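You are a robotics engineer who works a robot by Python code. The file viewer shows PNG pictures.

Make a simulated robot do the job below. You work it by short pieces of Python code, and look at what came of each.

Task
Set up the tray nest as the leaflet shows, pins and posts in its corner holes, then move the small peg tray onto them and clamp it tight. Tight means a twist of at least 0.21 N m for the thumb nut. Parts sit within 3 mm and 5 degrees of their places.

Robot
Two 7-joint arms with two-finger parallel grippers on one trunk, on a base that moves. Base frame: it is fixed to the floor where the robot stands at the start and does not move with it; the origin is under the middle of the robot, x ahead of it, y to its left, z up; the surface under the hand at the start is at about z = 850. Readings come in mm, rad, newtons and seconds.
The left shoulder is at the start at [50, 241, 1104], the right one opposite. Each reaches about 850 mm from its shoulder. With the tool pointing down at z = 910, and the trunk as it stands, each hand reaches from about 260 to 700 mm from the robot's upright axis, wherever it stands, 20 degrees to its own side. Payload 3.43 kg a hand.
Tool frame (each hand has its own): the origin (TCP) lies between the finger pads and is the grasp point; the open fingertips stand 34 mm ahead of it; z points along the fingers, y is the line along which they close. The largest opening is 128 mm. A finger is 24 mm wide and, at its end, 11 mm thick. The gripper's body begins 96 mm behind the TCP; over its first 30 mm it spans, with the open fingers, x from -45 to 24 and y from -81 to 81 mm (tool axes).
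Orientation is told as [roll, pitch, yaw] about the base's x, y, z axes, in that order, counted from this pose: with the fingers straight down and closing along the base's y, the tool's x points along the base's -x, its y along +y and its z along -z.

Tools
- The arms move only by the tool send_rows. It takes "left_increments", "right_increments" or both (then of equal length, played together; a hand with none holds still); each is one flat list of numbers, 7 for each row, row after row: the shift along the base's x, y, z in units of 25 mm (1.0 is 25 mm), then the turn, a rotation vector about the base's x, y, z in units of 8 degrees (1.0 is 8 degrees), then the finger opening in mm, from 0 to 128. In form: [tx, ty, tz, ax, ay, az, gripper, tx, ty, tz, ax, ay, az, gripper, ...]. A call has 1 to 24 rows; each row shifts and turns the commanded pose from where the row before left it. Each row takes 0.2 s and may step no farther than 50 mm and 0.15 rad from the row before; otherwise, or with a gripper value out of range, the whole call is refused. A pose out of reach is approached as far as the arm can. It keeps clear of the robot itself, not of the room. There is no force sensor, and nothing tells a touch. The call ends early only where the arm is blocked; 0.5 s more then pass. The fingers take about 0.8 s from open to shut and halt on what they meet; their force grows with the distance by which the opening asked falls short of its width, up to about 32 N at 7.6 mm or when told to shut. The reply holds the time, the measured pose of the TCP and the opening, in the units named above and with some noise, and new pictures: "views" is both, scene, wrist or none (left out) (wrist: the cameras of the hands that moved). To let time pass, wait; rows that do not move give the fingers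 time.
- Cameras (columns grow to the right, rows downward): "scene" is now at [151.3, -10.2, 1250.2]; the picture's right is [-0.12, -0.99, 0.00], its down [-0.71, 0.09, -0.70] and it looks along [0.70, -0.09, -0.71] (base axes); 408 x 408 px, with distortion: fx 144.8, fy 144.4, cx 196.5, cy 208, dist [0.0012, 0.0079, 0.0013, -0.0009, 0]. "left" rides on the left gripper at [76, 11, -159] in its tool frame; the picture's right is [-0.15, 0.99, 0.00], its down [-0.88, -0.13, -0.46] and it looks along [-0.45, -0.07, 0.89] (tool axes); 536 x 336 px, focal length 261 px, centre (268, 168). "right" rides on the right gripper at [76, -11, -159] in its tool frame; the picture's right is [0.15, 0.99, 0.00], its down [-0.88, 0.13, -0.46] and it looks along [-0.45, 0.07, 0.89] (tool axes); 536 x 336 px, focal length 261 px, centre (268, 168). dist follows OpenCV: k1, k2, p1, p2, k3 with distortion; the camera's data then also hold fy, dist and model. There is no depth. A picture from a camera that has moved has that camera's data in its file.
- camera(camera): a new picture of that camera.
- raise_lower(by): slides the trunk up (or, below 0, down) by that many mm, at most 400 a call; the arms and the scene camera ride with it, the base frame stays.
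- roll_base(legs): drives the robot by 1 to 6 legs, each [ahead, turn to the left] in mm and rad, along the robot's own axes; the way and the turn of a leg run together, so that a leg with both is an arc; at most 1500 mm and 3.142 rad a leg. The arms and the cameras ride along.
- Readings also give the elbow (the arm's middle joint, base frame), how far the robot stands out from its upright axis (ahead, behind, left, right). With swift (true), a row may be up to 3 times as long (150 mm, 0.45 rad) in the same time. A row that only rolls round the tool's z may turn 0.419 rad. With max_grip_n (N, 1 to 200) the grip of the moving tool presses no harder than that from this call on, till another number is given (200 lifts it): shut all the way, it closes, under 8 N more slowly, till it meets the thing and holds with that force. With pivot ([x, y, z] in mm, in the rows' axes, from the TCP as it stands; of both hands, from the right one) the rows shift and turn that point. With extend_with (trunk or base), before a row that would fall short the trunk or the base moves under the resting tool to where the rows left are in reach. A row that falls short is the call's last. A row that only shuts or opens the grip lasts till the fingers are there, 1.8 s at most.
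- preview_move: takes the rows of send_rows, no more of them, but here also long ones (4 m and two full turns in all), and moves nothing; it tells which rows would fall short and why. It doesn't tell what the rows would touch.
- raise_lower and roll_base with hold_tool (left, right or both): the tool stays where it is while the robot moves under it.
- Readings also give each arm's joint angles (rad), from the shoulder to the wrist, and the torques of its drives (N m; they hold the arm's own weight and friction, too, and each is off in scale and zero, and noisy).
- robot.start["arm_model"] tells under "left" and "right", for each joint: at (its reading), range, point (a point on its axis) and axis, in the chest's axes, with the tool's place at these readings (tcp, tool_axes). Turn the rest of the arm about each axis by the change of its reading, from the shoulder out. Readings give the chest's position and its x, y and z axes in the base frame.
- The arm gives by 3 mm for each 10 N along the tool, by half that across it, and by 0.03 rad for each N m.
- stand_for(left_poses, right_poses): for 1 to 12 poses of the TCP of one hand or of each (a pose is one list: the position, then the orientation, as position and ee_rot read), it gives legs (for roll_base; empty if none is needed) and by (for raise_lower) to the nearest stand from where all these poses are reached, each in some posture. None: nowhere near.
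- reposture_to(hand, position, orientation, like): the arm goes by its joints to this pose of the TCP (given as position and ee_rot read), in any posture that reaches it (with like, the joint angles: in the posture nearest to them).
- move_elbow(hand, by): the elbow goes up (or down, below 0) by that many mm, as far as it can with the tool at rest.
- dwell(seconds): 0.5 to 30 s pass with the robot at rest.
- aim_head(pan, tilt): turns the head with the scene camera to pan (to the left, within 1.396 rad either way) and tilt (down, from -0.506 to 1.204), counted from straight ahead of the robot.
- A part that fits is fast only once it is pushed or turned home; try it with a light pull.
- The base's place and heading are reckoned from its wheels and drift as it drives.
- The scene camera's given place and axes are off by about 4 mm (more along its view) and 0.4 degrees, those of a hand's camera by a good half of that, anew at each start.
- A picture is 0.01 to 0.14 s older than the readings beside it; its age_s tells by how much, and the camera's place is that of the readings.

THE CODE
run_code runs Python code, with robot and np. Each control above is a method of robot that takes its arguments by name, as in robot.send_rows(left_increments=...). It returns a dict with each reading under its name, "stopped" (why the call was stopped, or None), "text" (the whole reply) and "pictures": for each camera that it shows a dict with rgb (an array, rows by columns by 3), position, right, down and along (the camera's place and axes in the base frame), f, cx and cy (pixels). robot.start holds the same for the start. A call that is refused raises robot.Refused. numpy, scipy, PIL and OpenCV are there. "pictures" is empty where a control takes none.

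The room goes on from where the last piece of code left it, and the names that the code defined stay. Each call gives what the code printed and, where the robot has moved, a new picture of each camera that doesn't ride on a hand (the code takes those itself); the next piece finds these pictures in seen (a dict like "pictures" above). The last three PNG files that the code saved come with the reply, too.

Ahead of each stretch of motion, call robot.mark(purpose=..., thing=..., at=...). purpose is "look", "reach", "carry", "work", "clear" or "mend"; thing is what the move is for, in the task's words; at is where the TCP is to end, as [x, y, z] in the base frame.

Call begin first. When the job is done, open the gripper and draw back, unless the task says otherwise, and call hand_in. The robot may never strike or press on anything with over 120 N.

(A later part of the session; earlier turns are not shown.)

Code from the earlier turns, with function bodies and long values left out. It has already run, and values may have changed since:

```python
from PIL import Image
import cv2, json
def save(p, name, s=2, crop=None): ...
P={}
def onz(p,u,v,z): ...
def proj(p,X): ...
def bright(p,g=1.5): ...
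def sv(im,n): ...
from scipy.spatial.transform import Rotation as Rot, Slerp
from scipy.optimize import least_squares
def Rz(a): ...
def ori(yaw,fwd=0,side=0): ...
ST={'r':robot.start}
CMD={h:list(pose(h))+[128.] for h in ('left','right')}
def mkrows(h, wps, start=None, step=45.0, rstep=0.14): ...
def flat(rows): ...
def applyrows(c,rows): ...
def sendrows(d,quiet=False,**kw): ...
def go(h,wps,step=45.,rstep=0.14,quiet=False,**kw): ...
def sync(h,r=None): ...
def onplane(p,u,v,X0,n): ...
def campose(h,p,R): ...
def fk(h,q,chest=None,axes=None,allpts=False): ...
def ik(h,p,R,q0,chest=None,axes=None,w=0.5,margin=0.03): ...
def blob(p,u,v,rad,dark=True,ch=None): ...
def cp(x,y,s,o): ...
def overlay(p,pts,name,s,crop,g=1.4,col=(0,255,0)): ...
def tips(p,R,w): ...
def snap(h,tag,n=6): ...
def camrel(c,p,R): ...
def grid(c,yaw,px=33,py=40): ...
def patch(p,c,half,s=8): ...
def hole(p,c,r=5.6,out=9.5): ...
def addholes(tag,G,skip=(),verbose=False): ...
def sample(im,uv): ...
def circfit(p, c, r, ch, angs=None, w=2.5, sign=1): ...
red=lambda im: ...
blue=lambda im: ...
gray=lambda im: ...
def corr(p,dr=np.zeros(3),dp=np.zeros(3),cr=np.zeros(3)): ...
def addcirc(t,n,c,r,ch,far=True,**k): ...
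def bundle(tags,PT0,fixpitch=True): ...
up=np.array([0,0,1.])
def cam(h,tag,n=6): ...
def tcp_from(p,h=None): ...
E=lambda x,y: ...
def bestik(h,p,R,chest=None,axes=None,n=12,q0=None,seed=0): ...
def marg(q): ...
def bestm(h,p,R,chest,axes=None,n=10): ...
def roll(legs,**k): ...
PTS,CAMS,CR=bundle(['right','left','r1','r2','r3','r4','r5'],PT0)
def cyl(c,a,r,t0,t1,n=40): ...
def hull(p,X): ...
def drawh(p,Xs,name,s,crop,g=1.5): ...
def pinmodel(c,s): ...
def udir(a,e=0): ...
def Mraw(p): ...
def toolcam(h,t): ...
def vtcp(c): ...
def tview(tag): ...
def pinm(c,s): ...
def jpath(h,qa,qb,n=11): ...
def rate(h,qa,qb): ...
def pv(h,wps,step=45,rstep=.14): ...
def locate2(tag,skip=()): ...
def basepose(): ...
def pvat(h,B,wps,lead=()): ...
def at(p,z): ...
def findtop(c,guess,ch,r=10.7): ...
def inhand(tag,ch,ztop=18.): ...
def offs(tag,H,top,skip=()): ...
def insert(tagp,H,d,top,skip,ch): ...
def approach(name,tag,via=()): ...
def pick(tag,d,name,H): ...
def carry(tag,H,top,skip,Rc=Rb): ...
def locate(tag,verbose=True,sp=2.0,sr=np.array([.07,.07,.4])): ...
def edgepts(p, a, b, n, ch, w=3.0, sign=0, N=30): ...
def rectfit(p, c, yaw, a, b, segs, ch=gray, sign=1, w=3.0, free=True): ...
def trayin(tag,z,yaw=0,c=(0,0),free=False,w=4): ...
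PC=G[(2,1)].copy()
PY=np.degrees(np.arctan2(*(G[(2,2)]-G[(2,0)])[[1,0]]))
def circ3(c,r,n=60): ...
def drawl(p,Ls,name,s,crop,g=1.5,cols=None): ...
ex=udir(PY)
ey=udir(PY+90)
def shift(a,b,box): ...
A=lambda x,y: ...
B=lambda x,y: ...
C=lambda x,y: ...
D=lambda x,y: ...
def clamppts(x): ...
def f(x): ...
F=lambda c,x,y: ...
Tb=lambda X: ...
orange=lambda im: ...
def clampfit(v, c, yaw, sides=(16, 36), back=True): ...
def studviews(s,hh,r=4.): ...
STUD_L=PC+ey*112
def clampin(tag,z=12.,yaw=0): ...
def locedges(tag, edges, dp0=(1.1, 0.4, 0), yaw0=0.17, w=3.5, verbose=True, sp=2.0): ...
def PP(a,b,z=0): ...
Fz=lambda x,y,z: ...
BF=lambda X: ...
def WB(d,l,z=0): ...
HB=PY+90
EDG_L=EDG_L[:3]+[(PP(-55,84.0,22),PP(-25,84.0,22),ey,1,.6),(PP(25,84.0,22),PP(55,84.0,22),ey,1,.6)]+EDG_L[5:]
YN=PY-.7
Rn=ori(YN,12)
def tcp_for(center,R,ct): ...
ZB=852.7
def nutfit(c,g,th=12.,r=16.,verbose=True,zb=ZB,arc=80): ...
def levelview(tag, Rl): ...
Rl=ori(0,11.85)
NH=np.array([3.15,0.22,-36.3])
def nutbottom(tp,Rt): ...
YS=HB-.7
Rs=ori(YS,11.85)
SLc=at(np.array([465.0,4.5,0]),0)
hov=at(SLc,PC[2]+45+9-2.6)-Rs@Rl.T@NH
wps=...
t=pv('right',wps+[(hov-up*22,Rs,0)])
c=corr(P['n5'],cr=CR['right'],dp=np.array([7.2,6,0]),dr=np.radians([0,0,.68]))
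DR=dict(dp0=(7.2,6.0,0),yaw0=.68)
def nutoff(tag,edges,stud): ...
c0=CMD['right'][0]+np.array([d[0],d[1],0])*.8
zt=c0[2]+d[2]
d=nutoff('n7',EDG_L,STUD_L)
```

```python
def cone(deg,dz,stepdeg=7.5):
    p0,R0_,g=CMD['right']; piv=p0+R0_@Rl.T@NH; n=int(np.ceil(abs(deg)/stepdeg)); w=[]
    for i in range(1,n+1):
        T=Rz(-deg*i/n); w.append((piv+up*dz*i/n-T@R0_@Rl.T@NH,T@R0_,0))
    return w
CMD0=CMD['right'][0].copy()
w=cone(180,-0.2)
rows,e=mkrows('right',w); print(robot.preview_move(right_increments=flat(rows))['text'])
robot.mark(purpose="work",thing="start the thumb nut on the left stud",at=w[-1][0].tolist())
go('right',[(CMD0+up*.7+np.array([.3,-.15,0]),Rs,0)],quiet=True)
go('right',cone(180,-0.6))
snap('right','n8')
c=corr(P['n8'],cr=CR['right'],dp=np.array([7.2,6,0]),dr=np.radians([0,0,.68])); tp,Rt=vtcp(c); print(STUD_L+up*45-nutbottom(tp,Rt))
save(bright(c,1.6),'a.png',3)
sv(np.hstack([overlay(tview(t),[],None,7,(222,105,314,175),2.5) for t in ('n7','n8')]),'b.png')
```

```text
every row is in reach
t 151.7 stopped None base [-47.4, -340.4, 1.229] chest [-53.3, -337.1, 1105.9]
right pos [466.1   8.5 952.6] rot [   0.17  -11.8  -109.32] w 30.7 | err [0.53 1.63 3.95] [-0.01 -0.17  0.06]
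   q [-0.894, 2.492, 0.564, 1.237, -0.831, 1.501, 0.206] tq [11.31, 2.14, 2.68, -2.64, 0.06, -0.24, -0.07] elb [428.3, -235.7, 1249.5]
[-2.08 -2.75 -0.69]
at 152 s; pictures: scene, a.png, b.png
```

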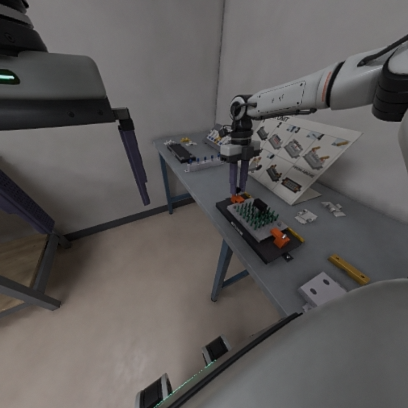

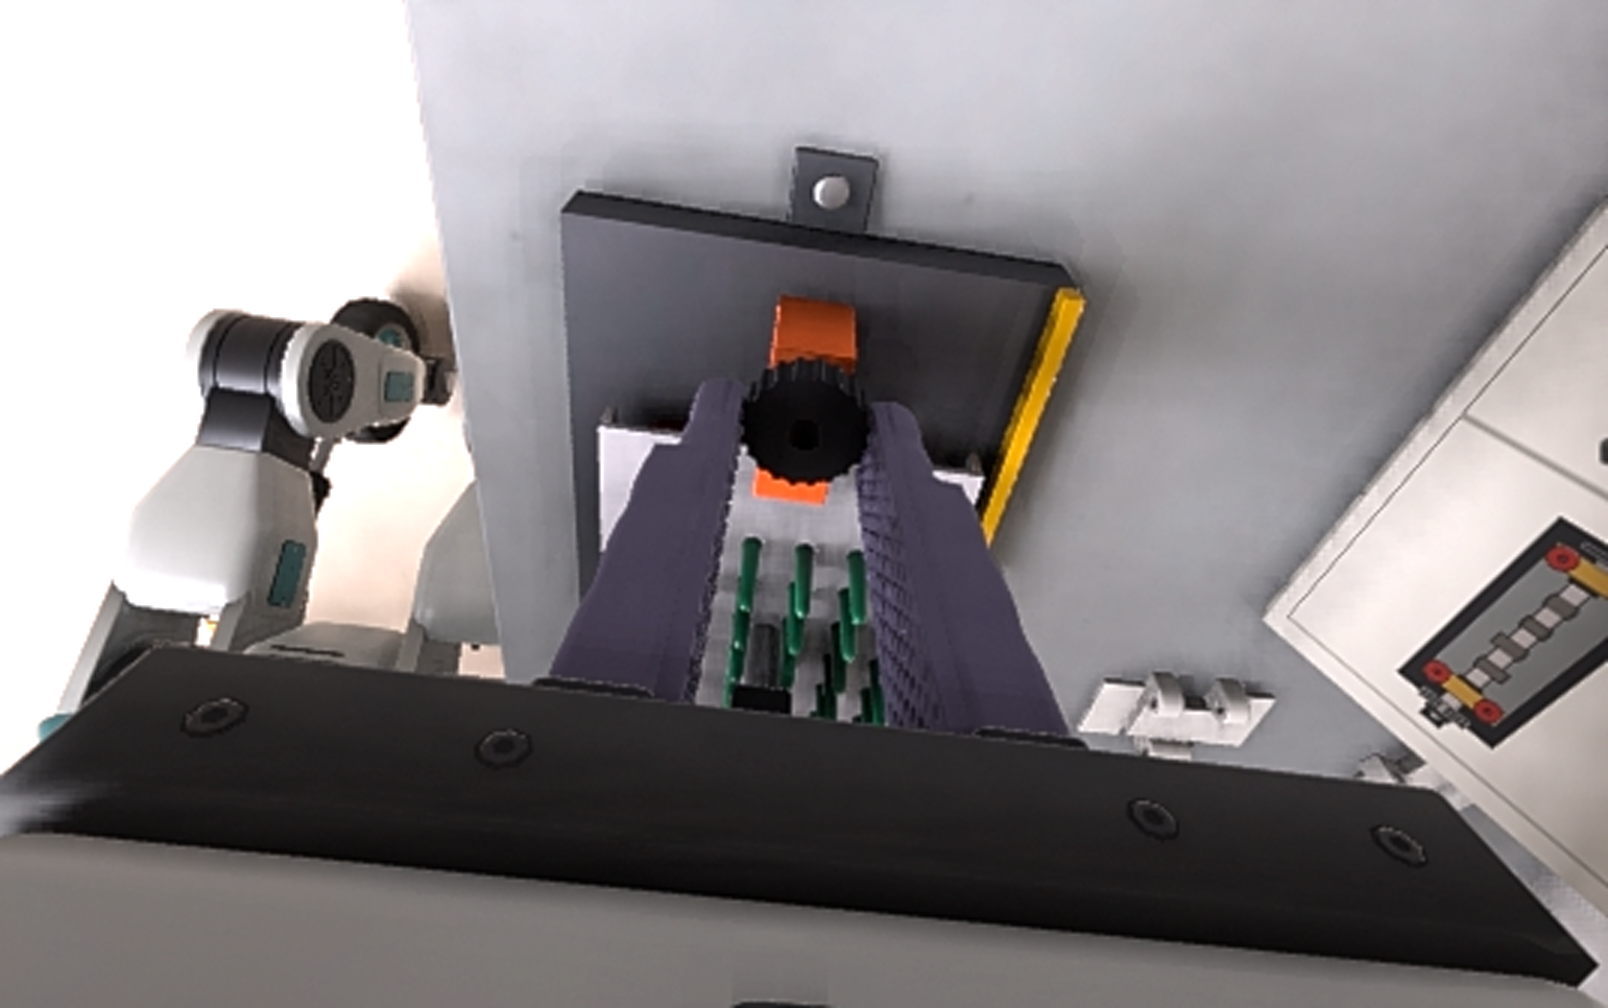

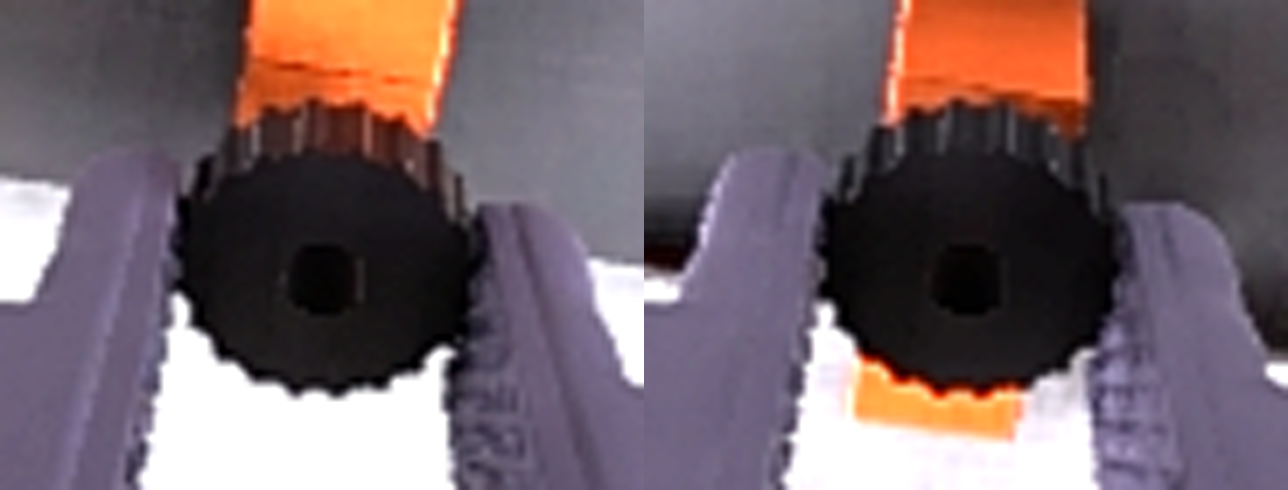

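```python
EDG_L2=[(PP(-74.75,75),PP(-74.75,135),-ex,-1,.15),(PP(-70,140.0),PP(-15,140.0),ey,1,.15),(PP(15,140.0),PP(60,140.0),ey,1,.15),(PP(-70,139.7,-20),PP(-15,139.7,-20),ey,-1,.3),(PP(15,139.7,-20),PP(60,139.7,-20),ey,-1,.3),(PP(-60.1,45,22),PP(-60.1,80,22),-ex,1,.4),(PP(-58,84.0,22),PP(-38,84.0,22),ey,1,.6)]
c=locedges('n8',EDG_L2,w=4,**DR); tp,Rt=vtcp(c); d=STUD_L+up*45-nutbottom(tp,Rt); print(d,d@ex,d@ey)
def clampbox(stud,yaw,z0=0.6):
    e1=udir(yaw); e2=udir(yaw+90); T=stud+up*(z0+33)
    return [np.array([T-e1*13-e2*11,T+e1*38-e2*11,T+e1*38+e2*11,T-e1*13+e2*11,T-e1*13-e2*11]),np.array([T-e1*13-e2*11,T-e1*13-e2*11-up*33,T-e1*13+e2*11-up*33,T-e1*13+e2*11])]
drawl(c,[np.array(e[:2]) for e in EDG_L2]+clampbox(STUD_L,PY-90)+[circ3(STUD_L+up*45,4),circ3(STUD_L+up*55.5,4.4)],'a.png',8,(175,45,370,205),1.8)
```

```text
locedges n8 [ 6.2   5.47  1.26 -0.01  0.01  0.61] [-0.01, -0.07, 0.0, 0.08, 0.08, 0.1, 0.29]
[-0.93 -2.21 -1.97] -0.17916792342847232 -2.393502652272618
at 152 s; pictures: a.png
```

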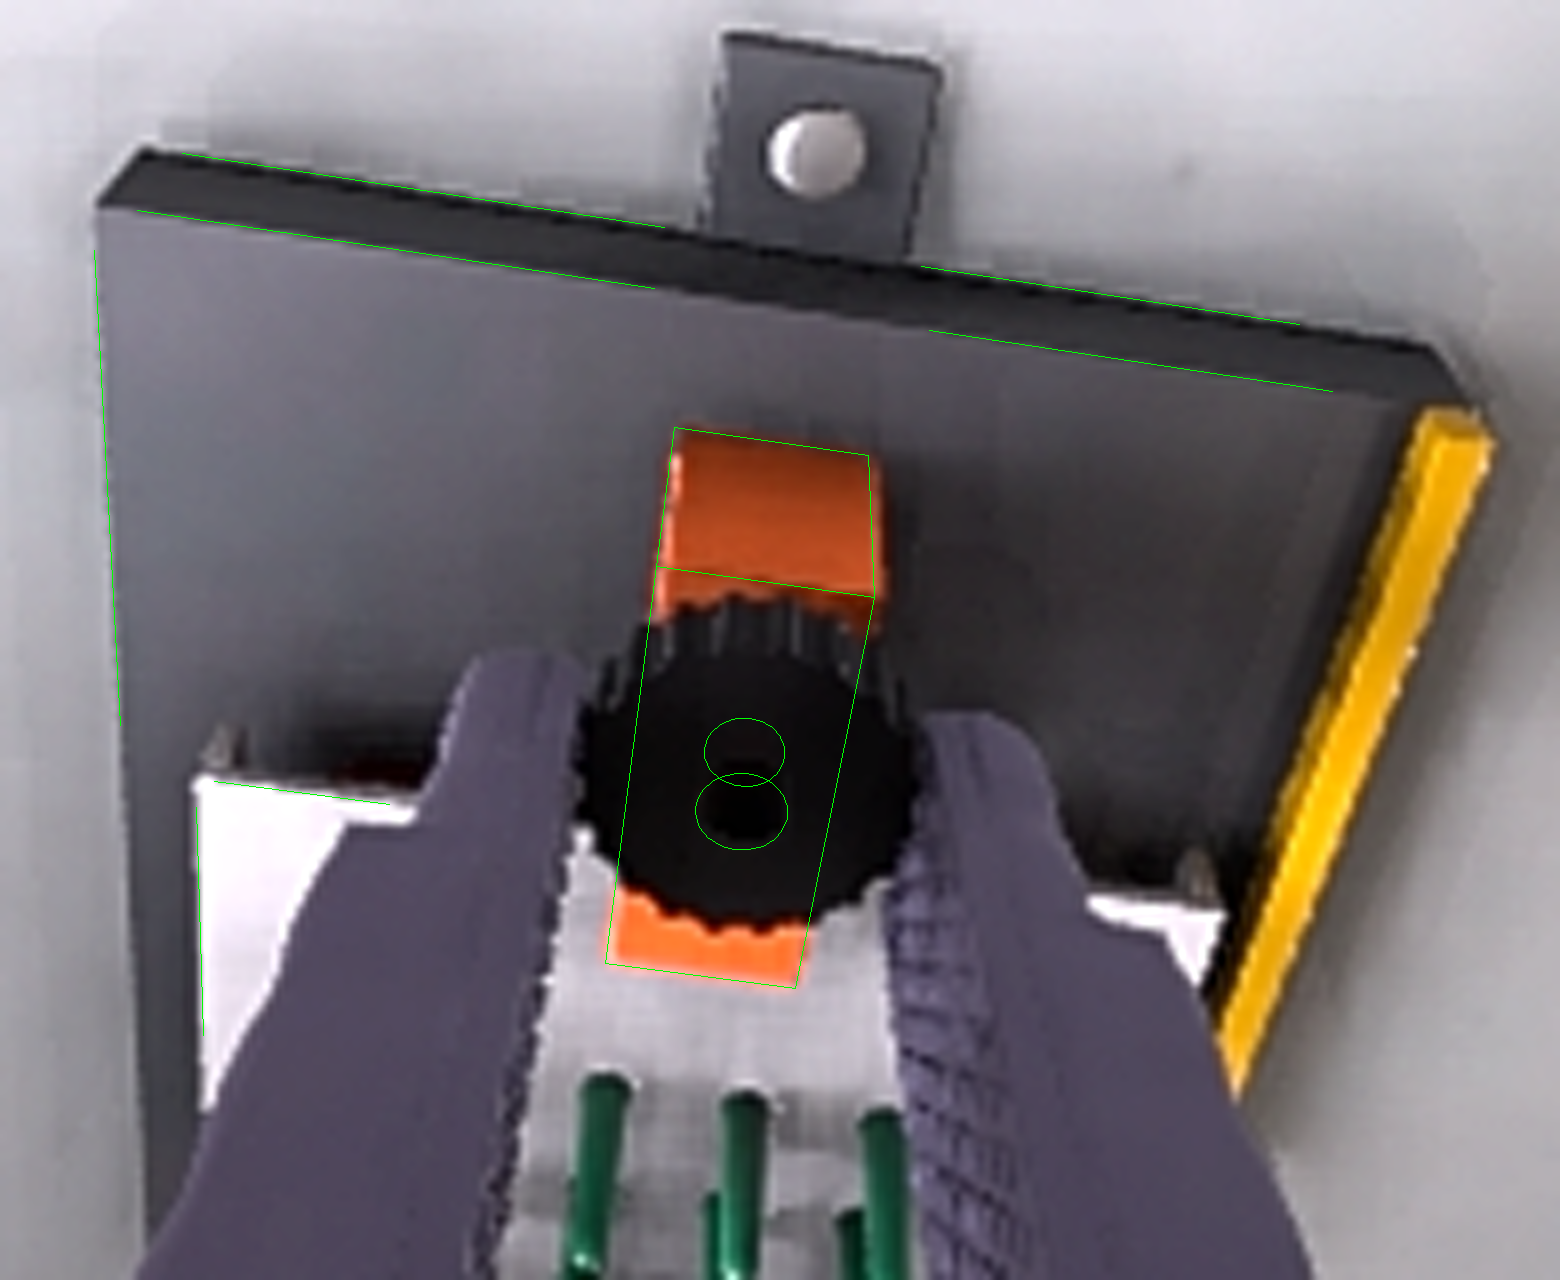

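```python
R=CMD['right'][1]; cp0=CMD['right'][0].copy()
go('right',[(cp0+up*6.2,R,0,3)])
snap('right','n9')
print(shift('n8','n9',(180,55,340,105)),shift('n8','n9',(415,190,536,250)))
c=locedges('n9',EDG_L2,w=4,**DR); tp,Rt=vtcp(c); d=STUD_L+up*45-nutbottom(tp,Rt); print(d,d@ex,d@ey)
sv(np.hstack([overlay(tview(t),[],None,7,(222,85,314,175),2.2) for t in ('n8','n9')]),'b.png')
```

```text
t 152.6 stopped None base [-47.4, -340.4, 1.229] chest [-52.9, -336.8, 1105.8]
right pos [464.5   8.9 956.2] rot [   0.17  -11.75 -109.43] w 30.7 | err [-1.07  2.03  1.35] [ 0.04 -0.19 -0.06]
   q [-0.885, 2.492, 0.564, 1.239, -0.829, 1.508, 0.208] tq [13.25, 3.24, 3.64, -4.28, 0.14, 0.23, -0.1] elb [429.6, -234.6, 1251.4]
[-0.13 -1.67] [-1.92 -2.93]
locedges n9 [ 6.76  5.03  2.19 -0.01  0.01  0.62] [-0.02, -0.07, -0.01, 0.08, 0.08, 0.08, 0.28]
[-1.15 -1.6  -5.14] -0.5815018565422505 -1.8857225099968924
at 153 s; pictures: scene, b.png
```

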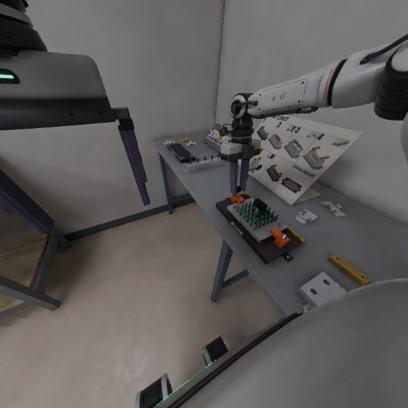

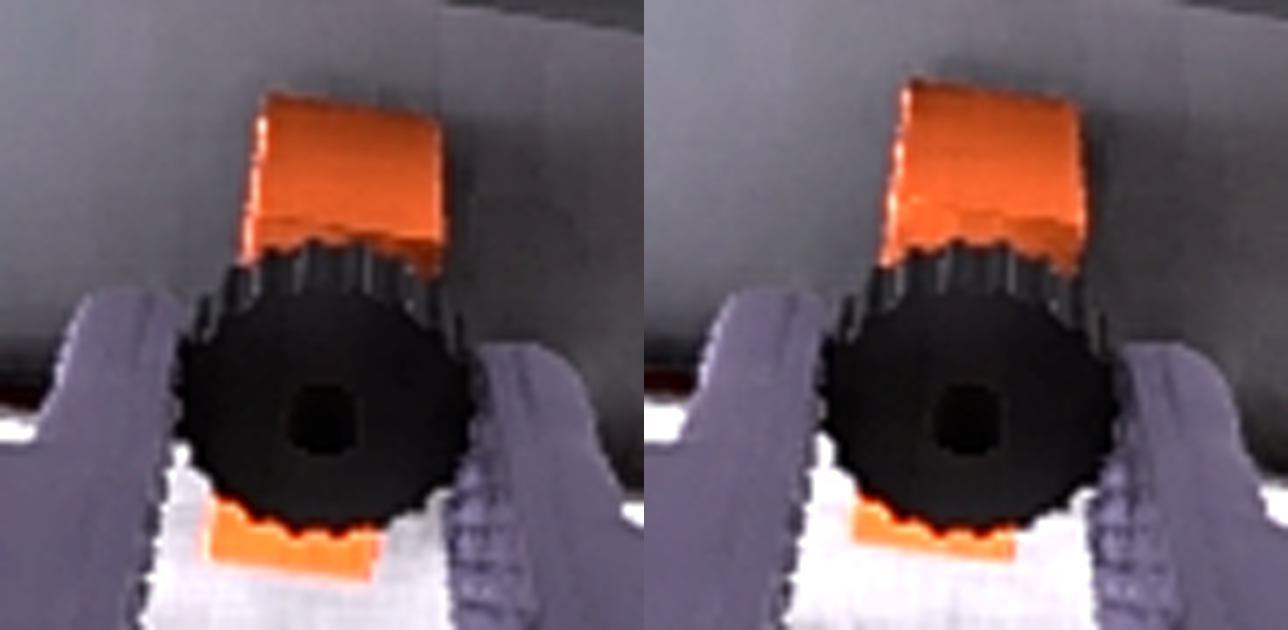

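```python
NH=np.array([3.85,0.22,-37.4])
def off2(tag):
    c=locedges(tag,EDG_L2,w=4,**DR); tp,Rt=vtcp(c); d=STUD_L+up*45-nutbottom(tp,Rt); print('d ex,ey,z',np.round([d@ex,d@ey,d[2]],2)); return d
d=off2('n9')
c0=CMD['right'][0]+np.array([d[0],d[1],0])
go('right',[(c0-up*1.0,R,0)],quiet=True); snap('right','n10'); d=off2('n10')
c0=CMD['right'][0]+np.array([d[0],d[1],0])*.8
go('right',[(c0-up*4.5,R,0,3)])
snap('right','n11'); d=off2('n11')
```

```text
locedges n9 [ 6.76  5.03  2.19 -0.01  0.01  0.62] [-0.02, -0.07, -0.01, 0.08, 0.08, 0.08, 0.28]
d ex,ey,z [-0.59 -1.19 -4.04]
locedges n10 [ 5.77  5.2   1.58 -0.01  0.01  0.65] [-0.01, -0.03, 0.03, 0.04, 0.08, 0.07, 0.27]
d ex,ey,z [ 0.27 -0.46 -3.15]
t 153.9 stopped None base [-47.4, -340.3, 1.229] chest [-53.0, -336.8, 1106.0]
right pos [464.6   6.9 951.9] rot [   0.29  -11.57 -109.38] w 30.7 | err [-0.13  1.38  2.55] [ 0.17 -0.36  0.02]
   q [-0.885, 2.489, 0.56, 1.251, -0.834, 1.496, 0.213] tq [11.38, 2.68, 2.95, -2.43, 0.49, 0.14, -0.07] elb [432.0, -234.2, 1253.8]
locedges n11 [ 6.66  5.17  1.28 -0.01  0.01  0.67] [-0.03, -0.05, 0.01, 0.02, 0.05, 0.12, 0.22]
d ex,ey,z [-0.11 -0.46 -0.8 ]
at 154 s; pictures: scene
```

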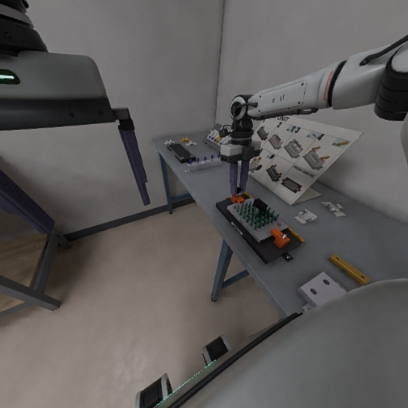

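```python
go('right',[(CMD['right'][0]-ey*.2,R,0)],quiet=True) if False else None
for deg in (155,145,135):
    w=cone(deg,-0.5); rows,e=mkrows('right',w); t=robot.preview_move(right_increments=flat(rows))['text']; print(deg,t)
    if 'every' in t: break
go('right',w)
snap('right','n12')
c=corr(P['n12'],cr=CR['right'],dp=np.array([7.0,5.6,0]),dr=np.radians([0,0,.65])); tp,Rt=vtcp(c); print(STUD_L+up*45-nutbottom(tp,Rt))
drawl(c,[np.array(e[:2]) for e in EDG_L]+clampbox(STUD_L,PY-90),'a.png',4,(100,0,460,230),1.6)
sv(np.hstack([overlay(tview(t),[],None,7,(222,105,314,175),2.5) for t in ('n11','n12')]),'b.png')
```

```text
155 every row is in reach
t 158.5 stopped None base [-47.4, -340.3, 1.229] chest [-52.5, -338.8, 1104.0]
right pos [464.1  -0.7 951.8] rot [ -0.23 -12.32  95.91] w 30.7 | err [-0.16  1.29  2.95] [ 0.49 -0.18  0.21]
   q [-0.463, 2.447, 0.119, 1.709, -0.717, 0.878, 2.869] tq [8.76, 4.69, 2.49, -3.9, 0.01, 0.15, -0.07] elb [414.9, -317.2, 1308.0]
[1.21 1.77 1.02]
at 158 s; pictures: scene, a.png, b.png
```

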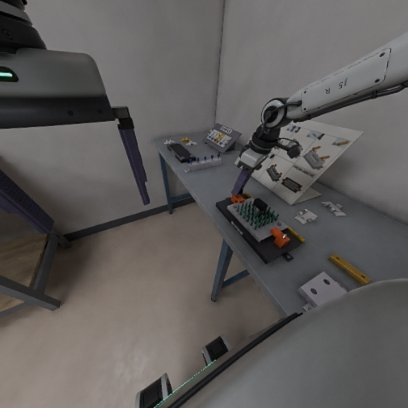

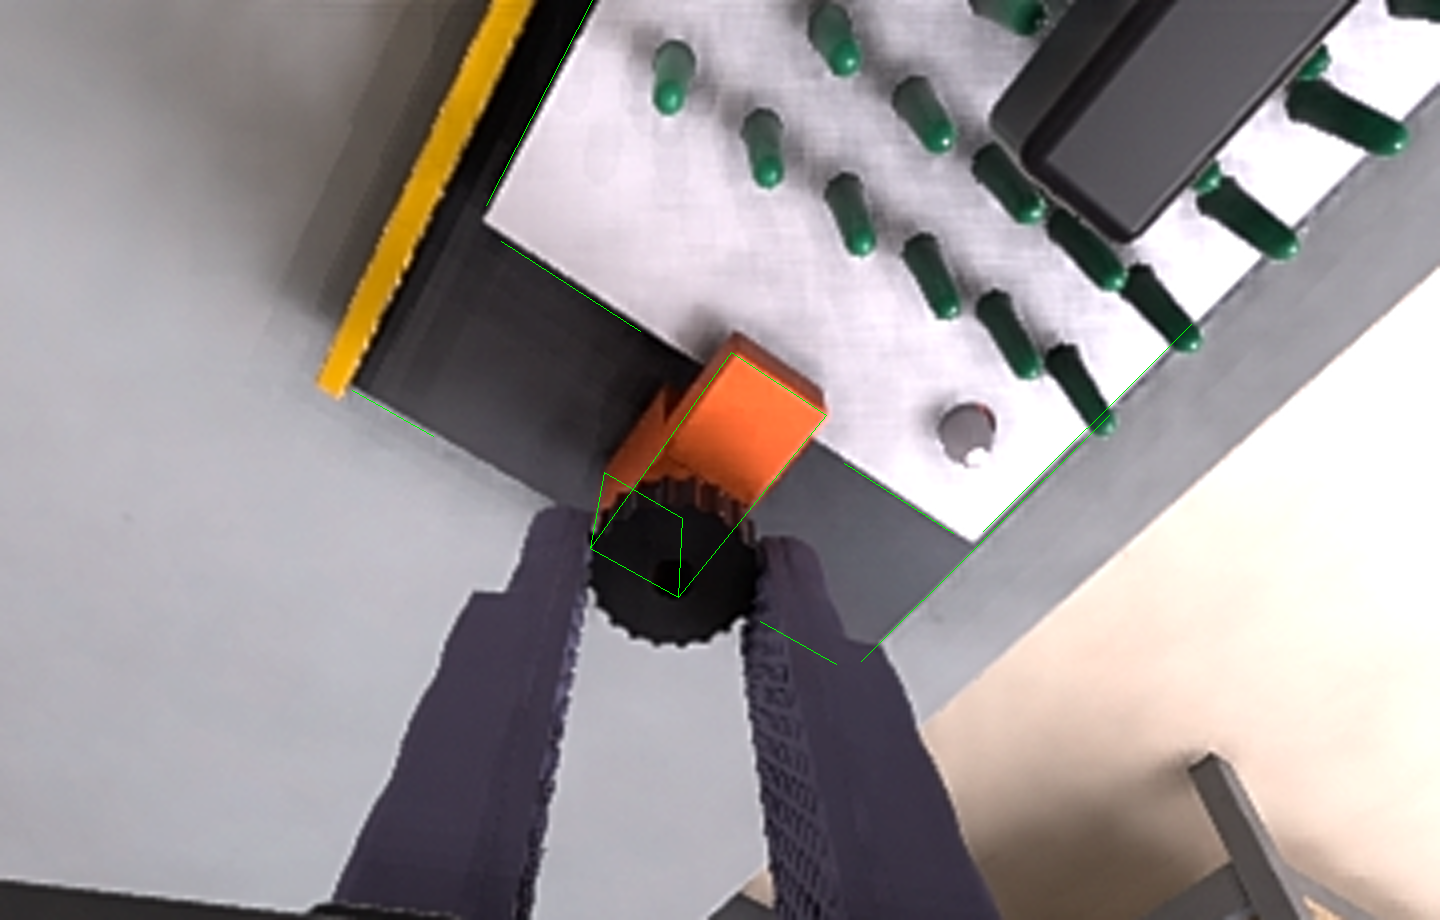

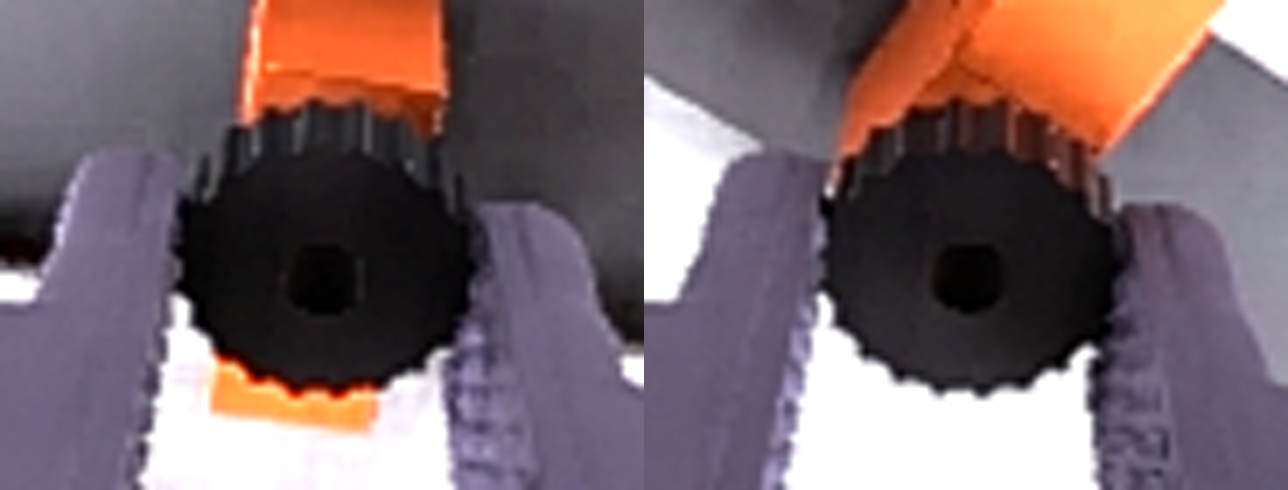

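```python
EDG_L3=[(PP(-74.75,92),PP(-74.75,112),-ex,-1,.25),(PP(35,139.7),PP(68,139.7),ey,-1,.15),(PP(-55,84.0,22),PP(-22,84.0,22),ey,1,.4),(PP(28,84.0,22),PP(55,84.0,22),ey,1,.4),(PP(-60.1,60,22),PP(-60.1,80,22),-ex,1,.4),(PP(60.1,30,22),PP(60.1,80,22),ex,1,.3)]
def off3(tag,E=EDG_L3):
    c=locedges(tag,E,w=3,**DR); tp,Rt=vtcp(c); d=STUD_L+up*45-nutbottom(tp,Rt); print('d ex,ey,z',np.round([d@ex,d@ey,d[2]],2)); return d
d=off3('n12')
R=CMD['right'][1]; cp0=CMD['right'][0].copy()
go('right',[(cp0+up*5.5,R,0,3)])
snap('right','n13'); d=off3('n13')
print(shift('n12','n13',(300,0,450,130)))
sv(np.hstack([overlay(tview(t),[],None,7,(222,75,314,175),2.2) for t in ('n12','n13')]),'b.png')
```

```text
locedges n12 [ 8.11  5.94  0.81 -0.01  0.03  0.78] [-0.06, 0.07, -0.08, -0.24, -0.06, -0.0]
d ex,ey,z [-0.08  1.57  0.22]
t 159.3 stopped None base [-47.4, -340.4, 1.229] chest [-52.1, -338.7, 1104.0]
right pos [464.9  -0.9 954.9] rot [ -0.06 -11.97  95.8 ] w 30.7 | err [0.64 1.09 0.55] [ 0.13 -0.04  0.13]
   q [-0.457, 2.45, 0.12, 1.703, -0.71, 0.892, 2.866] tq [10.47, 4.89, 3.48, -4.37, 0.19, -0.13, -0.11] elb [416.2, -320.5, 1311.8]
locedges n13 [ 7.85  5.58  1.37 -0.01  0.06  0.58] [-0.1, 0.07, -0.15, -0.2, -0.06, -0.07]
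d ex,ey,z [-0.25  1.98 -2.96]
[-2.21 -1.53]
at 159 s; pictures: scene, b.png
```

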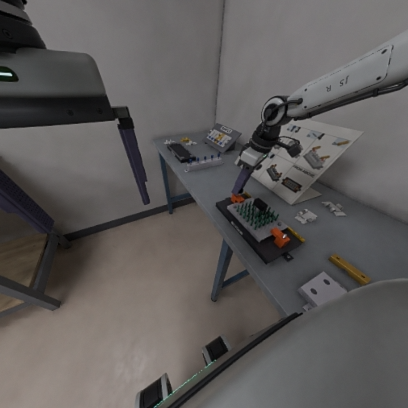

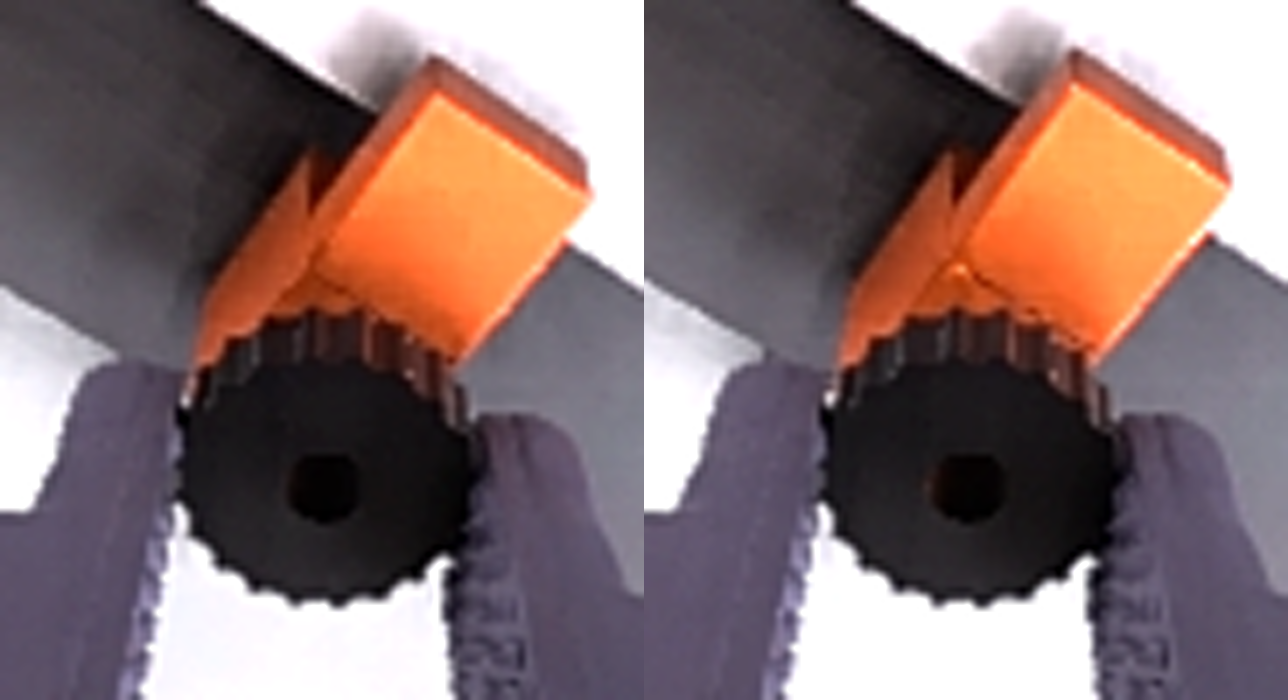

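```python
NH=np.array([3.75,0.22,-37.2]); NK=np.array([2.65,0.3,-37.2])
d=off3('n13')
c0=CMD['right'][0]+np.array([d[0],d[1],0])
go('right',[(c0-up*1.2,R,0,2)],quiet=True); snap('right','n14'); d=off3('n14')
c0=CMD['right'][0]+np.array([d[0],d[1],0])*.9
go('right',[(c0,R,0),(c0+up*(d[2]-2),R,0,3)])
snap('right','n15'); d=off3('n15')
```

```text
locedges n13 [ 7.85  5.58  1.37 -0.01  0.06  0.58] [-0.1, 0.07, -0.15, -0.2, -0.06, -0.07]
d ex,ey,z [-0.3   2.07 -3.16]
locedges n14 [ 6.92  5.89  0.54 -0.01  0.17  0.58] [-0.05, 0.08, -0.21, -0.24, -0.1, -0.01]
d ex,ey,z [ 0.31  0.14 -1.79]
t 161.0 stopped None base [-47.4, -340.4, 1.229] chest [-52.3, -339.0, 1104.1]
right pos [465.1   0.1 951.3] rot [ -0.11 -12.03  95.91] w 30.7 | err [0.15 0.   1.94] [ 0.19 -0.09  0.23]
   q [-0.471, 2.452, 0.122, 1.698, -0.71, 0.881, 2.866] tq [8.54, 4.13, 3.04, -3.5, 0.11, -0.27, -0.14] elb [414.2, -314.1, 1309.6]
locedges n15 [ 7.27  6.05  1.2  -0.01  0.06  0.58] [-0.03, 0.1, -0.15, -0.25, -0.15, 0.01]
d ex,ey,z [-0.18 -0.01  0.09]
at 161 s; pictures: scene
```

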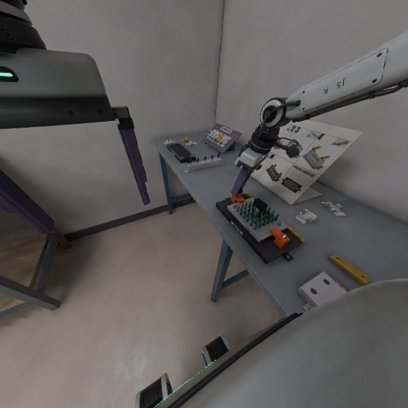

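```python
c0=CMD['right'][0].copy(); fl=R@Rl.T@np.array([1.,0,0]); ll=np.cross(up,fl)
w=[(c0+fl*a+ll*b,R,0) for a,b in ((.6,0),(1.3,.2),(.6,.45),(-.5,.45),(-1.3,.2),(-1.3,-.2),(-.5,-.45),(.6,-.45),(.3,0),(0,0))]
go('right',w)
snap('right','n16'); d=off3('n16'); print(shift('n15','n16',(300,0,450,130)))
```

```text
t 163.1 stopped None base [-47.4, -340.4, 1.229] chest [-52.4, -338.9, 1104.0]
right pos [464.8   0.5 951.3] rot [  0.   -12.15  95.91] w 30.7 | err [-0.15  0.4   1.94] [0.3  0.03 0.25]
   q [-0.471, 2.454, 0.122, 1.698, -0.709, 0.881, 2.866] tq [8.74, 4.64, 3.04, -3.74, 0.12, -0.17, -0.1] elb [418.5, -316.2, 1307.2]
locedges n16 [ 7.45  6.09  1.11 -0.01  0.09  0.62] [-0.05, 0.06, -0.19, -0.2, -0.04, -0.06]
d ex,ey,z [ 0.24 -0.35  0.18]
[-0.05 -0.71]
at 163 s; pictures: scene
```

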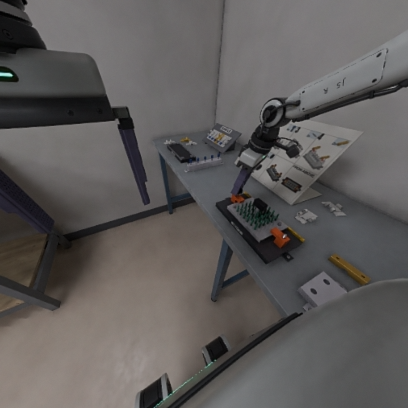

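```python
def rollrows(h,deg,dz=0,g=None,stepdeg=23.):
    p,R,g0=CMD[h]; n=int(np.ceil(abs(deg)/stepdeg)); ax=R[:,2]   # +deg: clockwise seen from above (tool pointing down)
    return [[0,0,dz/n/25]+list(ax*deg/n/8)+[g0 if g is None else g] for i in range(n)]
piv=c0+R@Rl.T@NK; print(piv)
Rs=ori(78,11.85); tg=piv-Rs@Rl.T@NK
robot.mark(purpose="work",thing="start the thumb nut on the left stud",at=tg.tolist())
rows,e=mkrows('right',[(c0+up*15,R,0,2)])
rr=rollrows('right',-335); e=applyrows(e,rr)
rows2,e=mkrows('right',[(tg+up*12,Rs,0),(tg+up*4.5,Rs,0)],start=e)
rows=rows+rr+rows2; print(len(rows)); t=robot.preview_move(right_increments=flat(rows))['text']; print(t); assert 'every' in t
sendrows({'right':rows})
snap('right','n17'); d=off3('n17',EDG_L)
```

```text
[464.39   2.71 912.16]
20
every row is in reach
t 167.6 stopped None base [-47.4, -340.4, 1.229] chest [-52.1, -338.8, 1103.7]
right pos [463.    0.8 955.1] rot [ -0.23 -11.8   78.15] w 30.7 | err [-1.13  0.75  1.24] [-0.09 -0.21  0.1 ]
   q [-0.789, 2.056, 0.819, 1.738, -1.326, 1.297, -2.751] tq [10.62, 4.04, 5.25, -2.32, 0.07, -0.15, -0.1] elb [485.0, -346.5, 1207.1]
locedges n17 [ 6.59  6.01  0.34 -0.01  0.03  0.81] [-0.03, 0.02, 0.04, -0.45, -0.34, -0.08, -0.16]
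d ex,ey,z [ 0.24  0.85 -2.93]
at 168 s; pictures: scene
```

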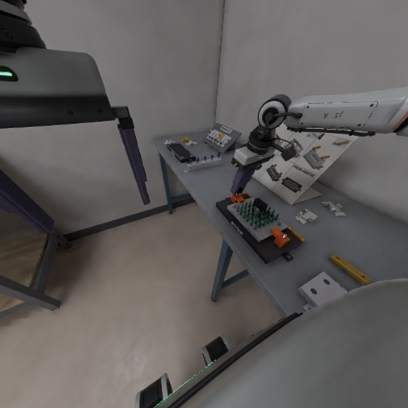

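```python
c0=CMD['right'][0]+ex*0.2+ey*0.75
go('right',[(c0-up*1.5,Rs,0),(c0+up*(d[2]-2.6),Rs,0,3)])
snap('right','n18'); d=off3('n18',EDG_L)
def cone(deg,dz,stepdeg=7.5,shift=np.zeros(3)):
    p0,R0_,g=CMD['right']; piv=p0+R0_@Rl.T@NK; n=int(np.ceil(abs(deg)/stepdeg)); w=[]
    for i in range(1,n+1):
        T=Rz(-deg*i/n); w.append((piv+up*dz*i/n+shift*min(1,i/2)-T@R0_@Rl.T@NK,T@R0_,0))
    return w
go('right',cone(90,-0.2,shift=np.array([d[0],d[1],0])*.8))
snap('right','n19')
c=corr(P['n19'],cr=CR['right'],dp=np.array([7.0,5.8,0.7]),dr=np.radians([0,0,.65])); tp,Rt=vtcp(c); print(STUD_L+up*45-nutbottom(tp,Rt))
EDG_L4=[(PP(-74.75,-30),PP(-74.75,135),-ex,-1,.15),(PP(-70,139.7),PP(-20,139.7),ey,-1,.15),(PP(-55,84.0,22),PP(-25,84.0,22),ey,1,.5),(PP(-60.1,-30,22),PP(-60.1,80,22),-ex,1,.5)]
drawl(c,[np.array(e[:2]) for e in EDG_L4]+clampbox(STUD_L,PY-90),'a.png',3,(0,0,536,260),1.6)
```

```text
t 168.5 stopped None base [-47.4, -340.4, 1.229] chest [-52.4, -339.0, 1103.8]
right pos [465.2   2.5 951.8] rot [ -0.34 -11.97  78.21] w 30.7 | err [0.64 1.8  3.47] [ 0.05 -0.35  0.14]
   q [-0.796, 2.058, 0.815, 1.737, -1.332, 1.285, -2.751] tq [7.55, 4.54, 3.92, -1.98, 0.18, -0.29, -0.12] elb [480.8, -343.6, 1203.2]
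locedges n18 [ 7.41  5.42  0.91 -0.02  0.02  0.75] [-0.02, 0.03, 0.03, -0.5, -0.3, -0.15, -0.26]
d ex,ey,z [-0.02 -0.93  0.35]
t 171.3 stopped None base [-47.4, -340.4, 1.229] chest [-52.7, -337.0, 1105.0]
right pos [460.4   4.2 951.4] rot [  0.11 -11.63 -11.63] w 30.7 | err [-1.51  1.29  3.27] [0.15 0.19 0.39]
   q [-0.82, 2.334, 0.721, 1.613, -1.265, 1.405, -1.143] tq [9.29, 3.0, 3.6, -2.48, 0.23, 0.14, -0.1] elb [452.1, -279.2, 1250.4]
[ 0.3  -0.18 -0.17]
at 171 s; pictures: scene, a.png
```

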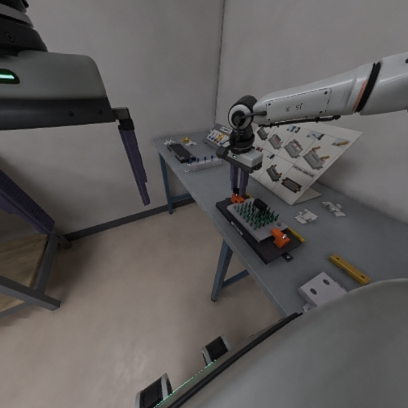

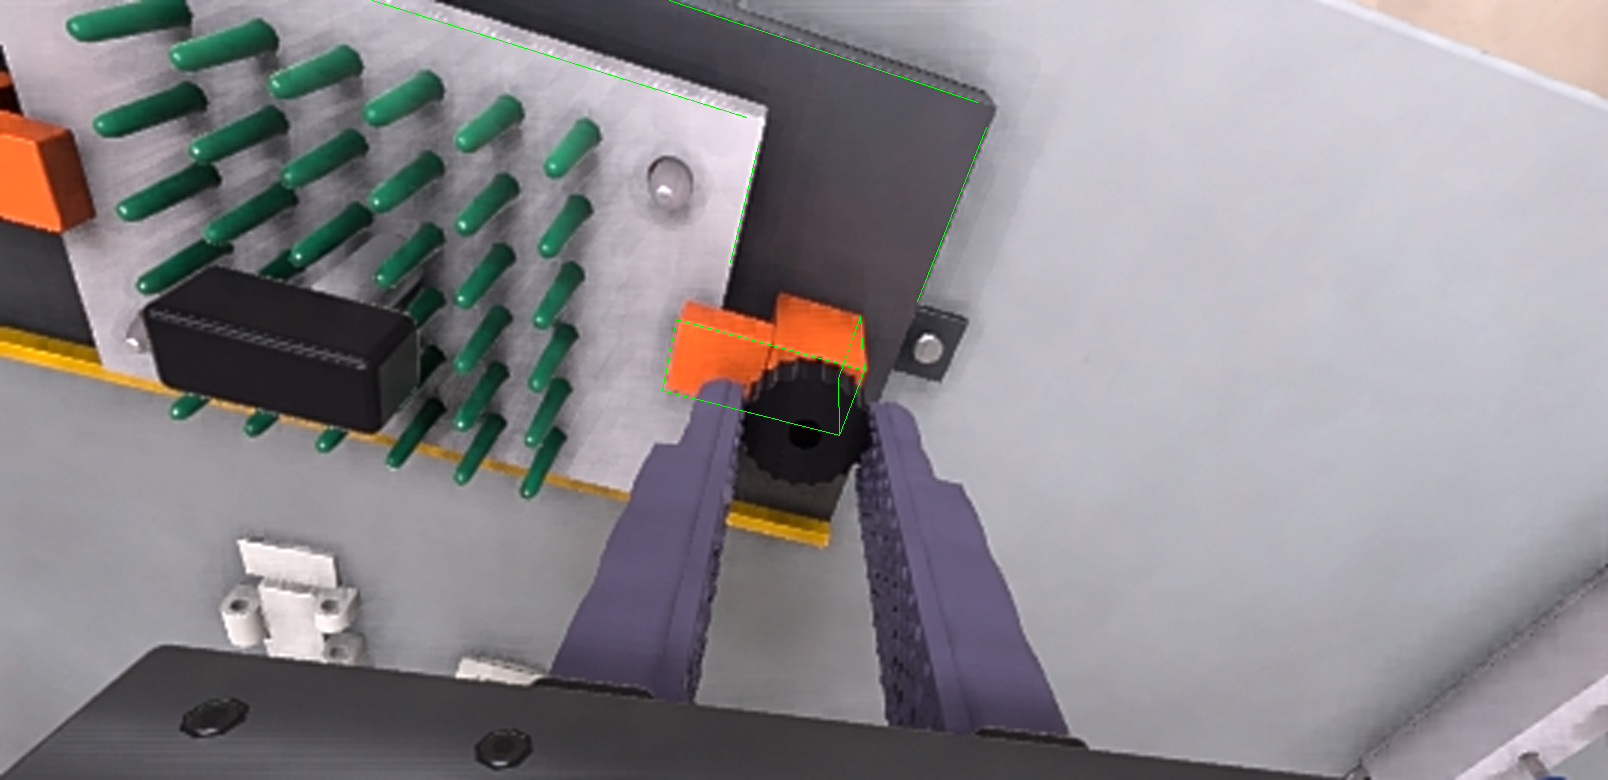

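```python
EDG_L4=[(PP(-74.75,90,-20),PP(-74.75,135,-20),-ex,-1,.2),(PP(-70,139.7),PP(-20,139.7),ey,-1,.15),(PP(-55,84.0,22),PP(-25,84.0,22),ey,1,.4),(PP(-60.1,15,10),PP(-60.1,80,10),-ex,1,.6)]
d=off3('n19',EDG_L4)
go('right',cone(97,-0.3,shift=np.array([d[0],d[1],0])*.7))
snap('right','n20'); d=off3('n20',EDG_L2); print(shift('n11','n20',(180,55,340,105)))
go('right',cone(155,-0.5,shift=np.array([d[0],d[1],0])*.5))
snap('right','n21'); d=off3('n21'); print(shift('n16','n21',(300,0,450,130)))
```

```text
locedges n19 [ 7.4   4.96  0.11 -0.    0.    0.89] [-0.02, 0.02, 0.02, 0.34]
d ex,ey,z [-0.2   0.16  0.43]
t 174.2 stopped None base [-47.4, -340.4, 1.229] chest [-52.7, -337.2, 1104.5]
right pos [464.    6.8 950.8] rot [  -0.17  -11.46 -108.58] w 30.7 | err [-1.05  1.39  2.97] [0.42 0.03 0.39]
   q [-0.894, 2.471, 0.59, 1.253, -0.853, 1.508, 0.211] tq [10.98, 3.01, 2.79, -3.28, 0.12, -0.17, -0.08] elb [431.9, -239.2, 1248.4]
locedges n20 [ 6.26  6.44  1.42 -0.01  0.01  0.74] [-0.04, -0.04, -0.01, 0.09, 0.09, 0.06, 0.34]
d ex,ey,z [ 0.24  0.1  -0.99]
[ 1.48 -0.73]
t 178.8 stopped None base [-47.4, -340.4, 1.229] chest [-53.1, -338.4, 1103.7]
right pos [464.4   1.2 951.3] rot [ -0.34 -12.26  96.26] w 30.7 | err [-0.78  0.99  3.97] [ 0.44 -0.29  0.19]
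   q [-0.469, 2.468, 0.106, 1.698, -0.686, 0.867, 2.841] tq [8.6, 4.28, 2.09, -3.56, -0.31, -0.01, -0.06] elb [410.7, -312.8, 1311.9]
locedges n21 [ 6.78  6.7   0.49 -0.01  0.08  0.62] [-0.06, 0.08, -0.18, -0.31, -0.16, -0.02]
d ex,ey,z [ 0.35 -0.62  0.01]
[0.74 0.44]
at 179 s; pictures: scene
```

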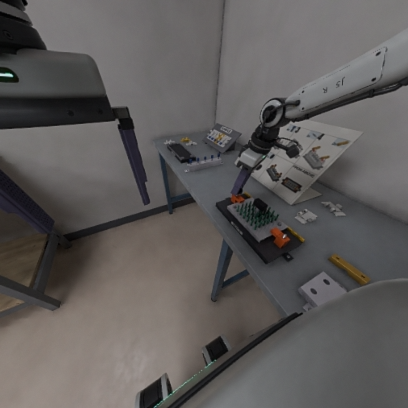

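```python
def modelz(c,uv):
    # 3D point of the simple scene model under each pixel; None on pegs, handle and so on
    out=[]
    for u,v in uv:
        X=onz(c,u,v,PC[2]+22); a,b=(X-PC)@ex,(X-PC)@ey
        if abs(a)<61.5 and abs(b)<86.5: out.append(X); continue
        X=onz(c,u,v,PC[2]); a,b=(X-PC)@ex,(X-PC)@ey
        if abs(a)<82 and abs(b)<141.5: out.append(X); continue
        out.append(onz(c,u,v,ZB))
    return np.array(out)
def relpose(ta,tb,ca,dbg=None):
    A=cv2.GaussianBlur(P[ta]['rgb'].astype(np.float32).mean(2),(0,0),1.0); Bq=cv2.GaussianBlur(P[tb]['rgb'].astype(np.float32).mean(2),(0,0),1.0)
    rgb=P[ta]['rgb'].astype(int)
    gx=cv2.Sobel(A,cv2.CV_32F,1,0)/8; gy=cv2.Sobel(A,cv2.CV_32F,0,1)/8; mag=np.hypot(gx,gy)
    bad=((rgb[...,1]-rgb[...,0]>12)|((rgb[...,0]-rgb[...,2]>40)&(rgb[...,0]-rgb[...,1]>50))).astype(np.uint8)
    m=np.zeros_like(bad); cv2.fillPoly(m,[np.array([(228,118),(310,125),(365,245),(175,225)]),np.array([(0,208),(536,255),(536,336),(0,336)])],1)
    cv2.fillConvexPoly(m,np.round(hull(ca,[PP(a,b,z) for a in(-13,13) for b in(-23,23) for z in (22,88)])).astype(np.int32),1)
    bad=cv2.dilate(bad|m,np.ones((7,7),np.uint8)); bad[:5]=1; bad[:,:5]=1; bad[:,-5:]=1
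    ys,xs=np.nonzero((mag>4)&(bad==0)); X=modelz(ca,zip(xs,ys)); dd=X@ex
    k=(dd>316)&(dd<655); ys,xs,X=ys[k],xs[k],X[k]; Ia=A[ys,xs]
    dr0=Rot.from_matrix(Mraw(P[tb])@Mraw(P[ta]).T).as_rotvec(); tp,Rt=vtcp(ca); N=nutbottom(tp,Rt)
    def camof(x):
        T=Rot.from_rotvec(np.radians(x[3:6])).as_matrix(); c=dict(ca); c['position']=N+x[:3]+T@(ca['position']-N)
        for kk in ('right','down','along'): c[kk]=T@ca[kk]
        return c
    from scipy.ndimage import map_coordinates
    def f(x):
        uv=proj(camof(x),X); return np.r_[(map_coordinates(Bq,[uv[:,1],uv[:,0]],order=1,mode='nearest')*x[6]+x[7]-Ia)/8,(x[3:6]-np.degrees(dr0))/.1]
    s=least_squares(f,np.r_[0,0,0,np.degrees(dr0),1,0],loss='soft_l1',f_scale=.5,diff_step=None,x_scale=[1,1,1,.2,.2,.2,.1,10])
    print(ta,'->',tb,'nut moved ex,ey,z',np.round([s.x[:3]@ex,s.x[:3]@ey,s.x[2]],2),'rot',s.x[3:6],'n',len(X),'rms',np.sqrt(np.mean(s.fun**2)).round(2))
    if dbg:
        im=P[ta]['rgb'].copy(); im[ys,xs]=(255,0,0); sv(cv2.resize(im,None,fx=2,fy=2),dbg)
    return s.x
ca=locedges('n15',EDG_L3,w=3,**DR)
for t in ('n16','n21','n12','n14'): relpose('n15',t,ca,'a.png')
```

```text
locedges n15 [ 7.27  6.05  1.2  -0.01  0.06  0.58] [-0.03, 0.1, -0.15, -0.25, -0.15, 0.01]
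n15 -> n16 nut moved ex,ey,z [-0.35  0.3   0.  ] rot [0.04 0.07 0.01] n 6246 rms 0.34
n15 -> n21 nut moved ex,ey,z [-0.54  0.67  0.  ] rot [ 0.01 -0.    0.49] n 6246 rms 0.44
n15 -> n12 nut moved ex,ey,z [-0.02 -1.67 -0.  ] rot [ 0.27 -0.08  0.14] n 6246 rms 0.65
n15 -> n14 nut moved ex,ey,z [-0.45 -0.08  1.7 ] rot [-0.09  0.15  0.01] n 6246 rms 0.43
at 179 s; pictures: a.png
```

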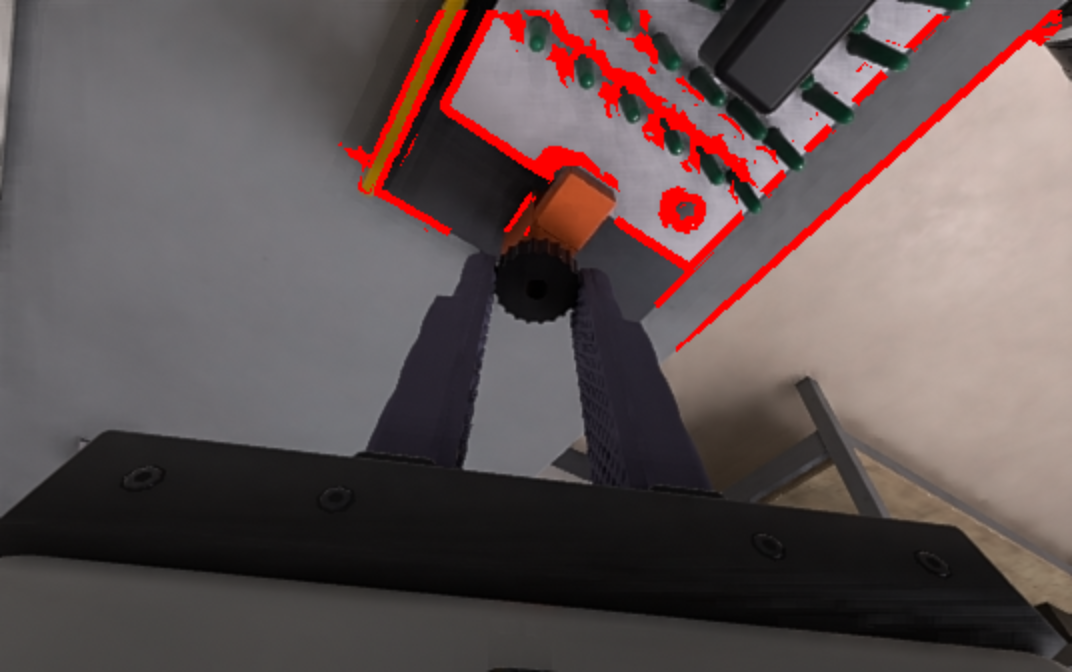

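```python
snap('right','n22')
im=P['n22']['rgb']
Image.fromarray(cv2.resize(im,None,fx=2.4,fy=2.4,interpolation=cv2.INTER_CUBIC)).save('/tmp/n22.png')
r=robot.camera(camera='scene')
Image.fromarray(cv2.resize(r['pictures']['scene']['rgb'],None,fx=2.5,fy=2.5,interpolation=cv2.INTER_CUBIC)).save('/tmp/sc.png')
```

```text
at 179 s; pictures: n22.png, sc.png
```

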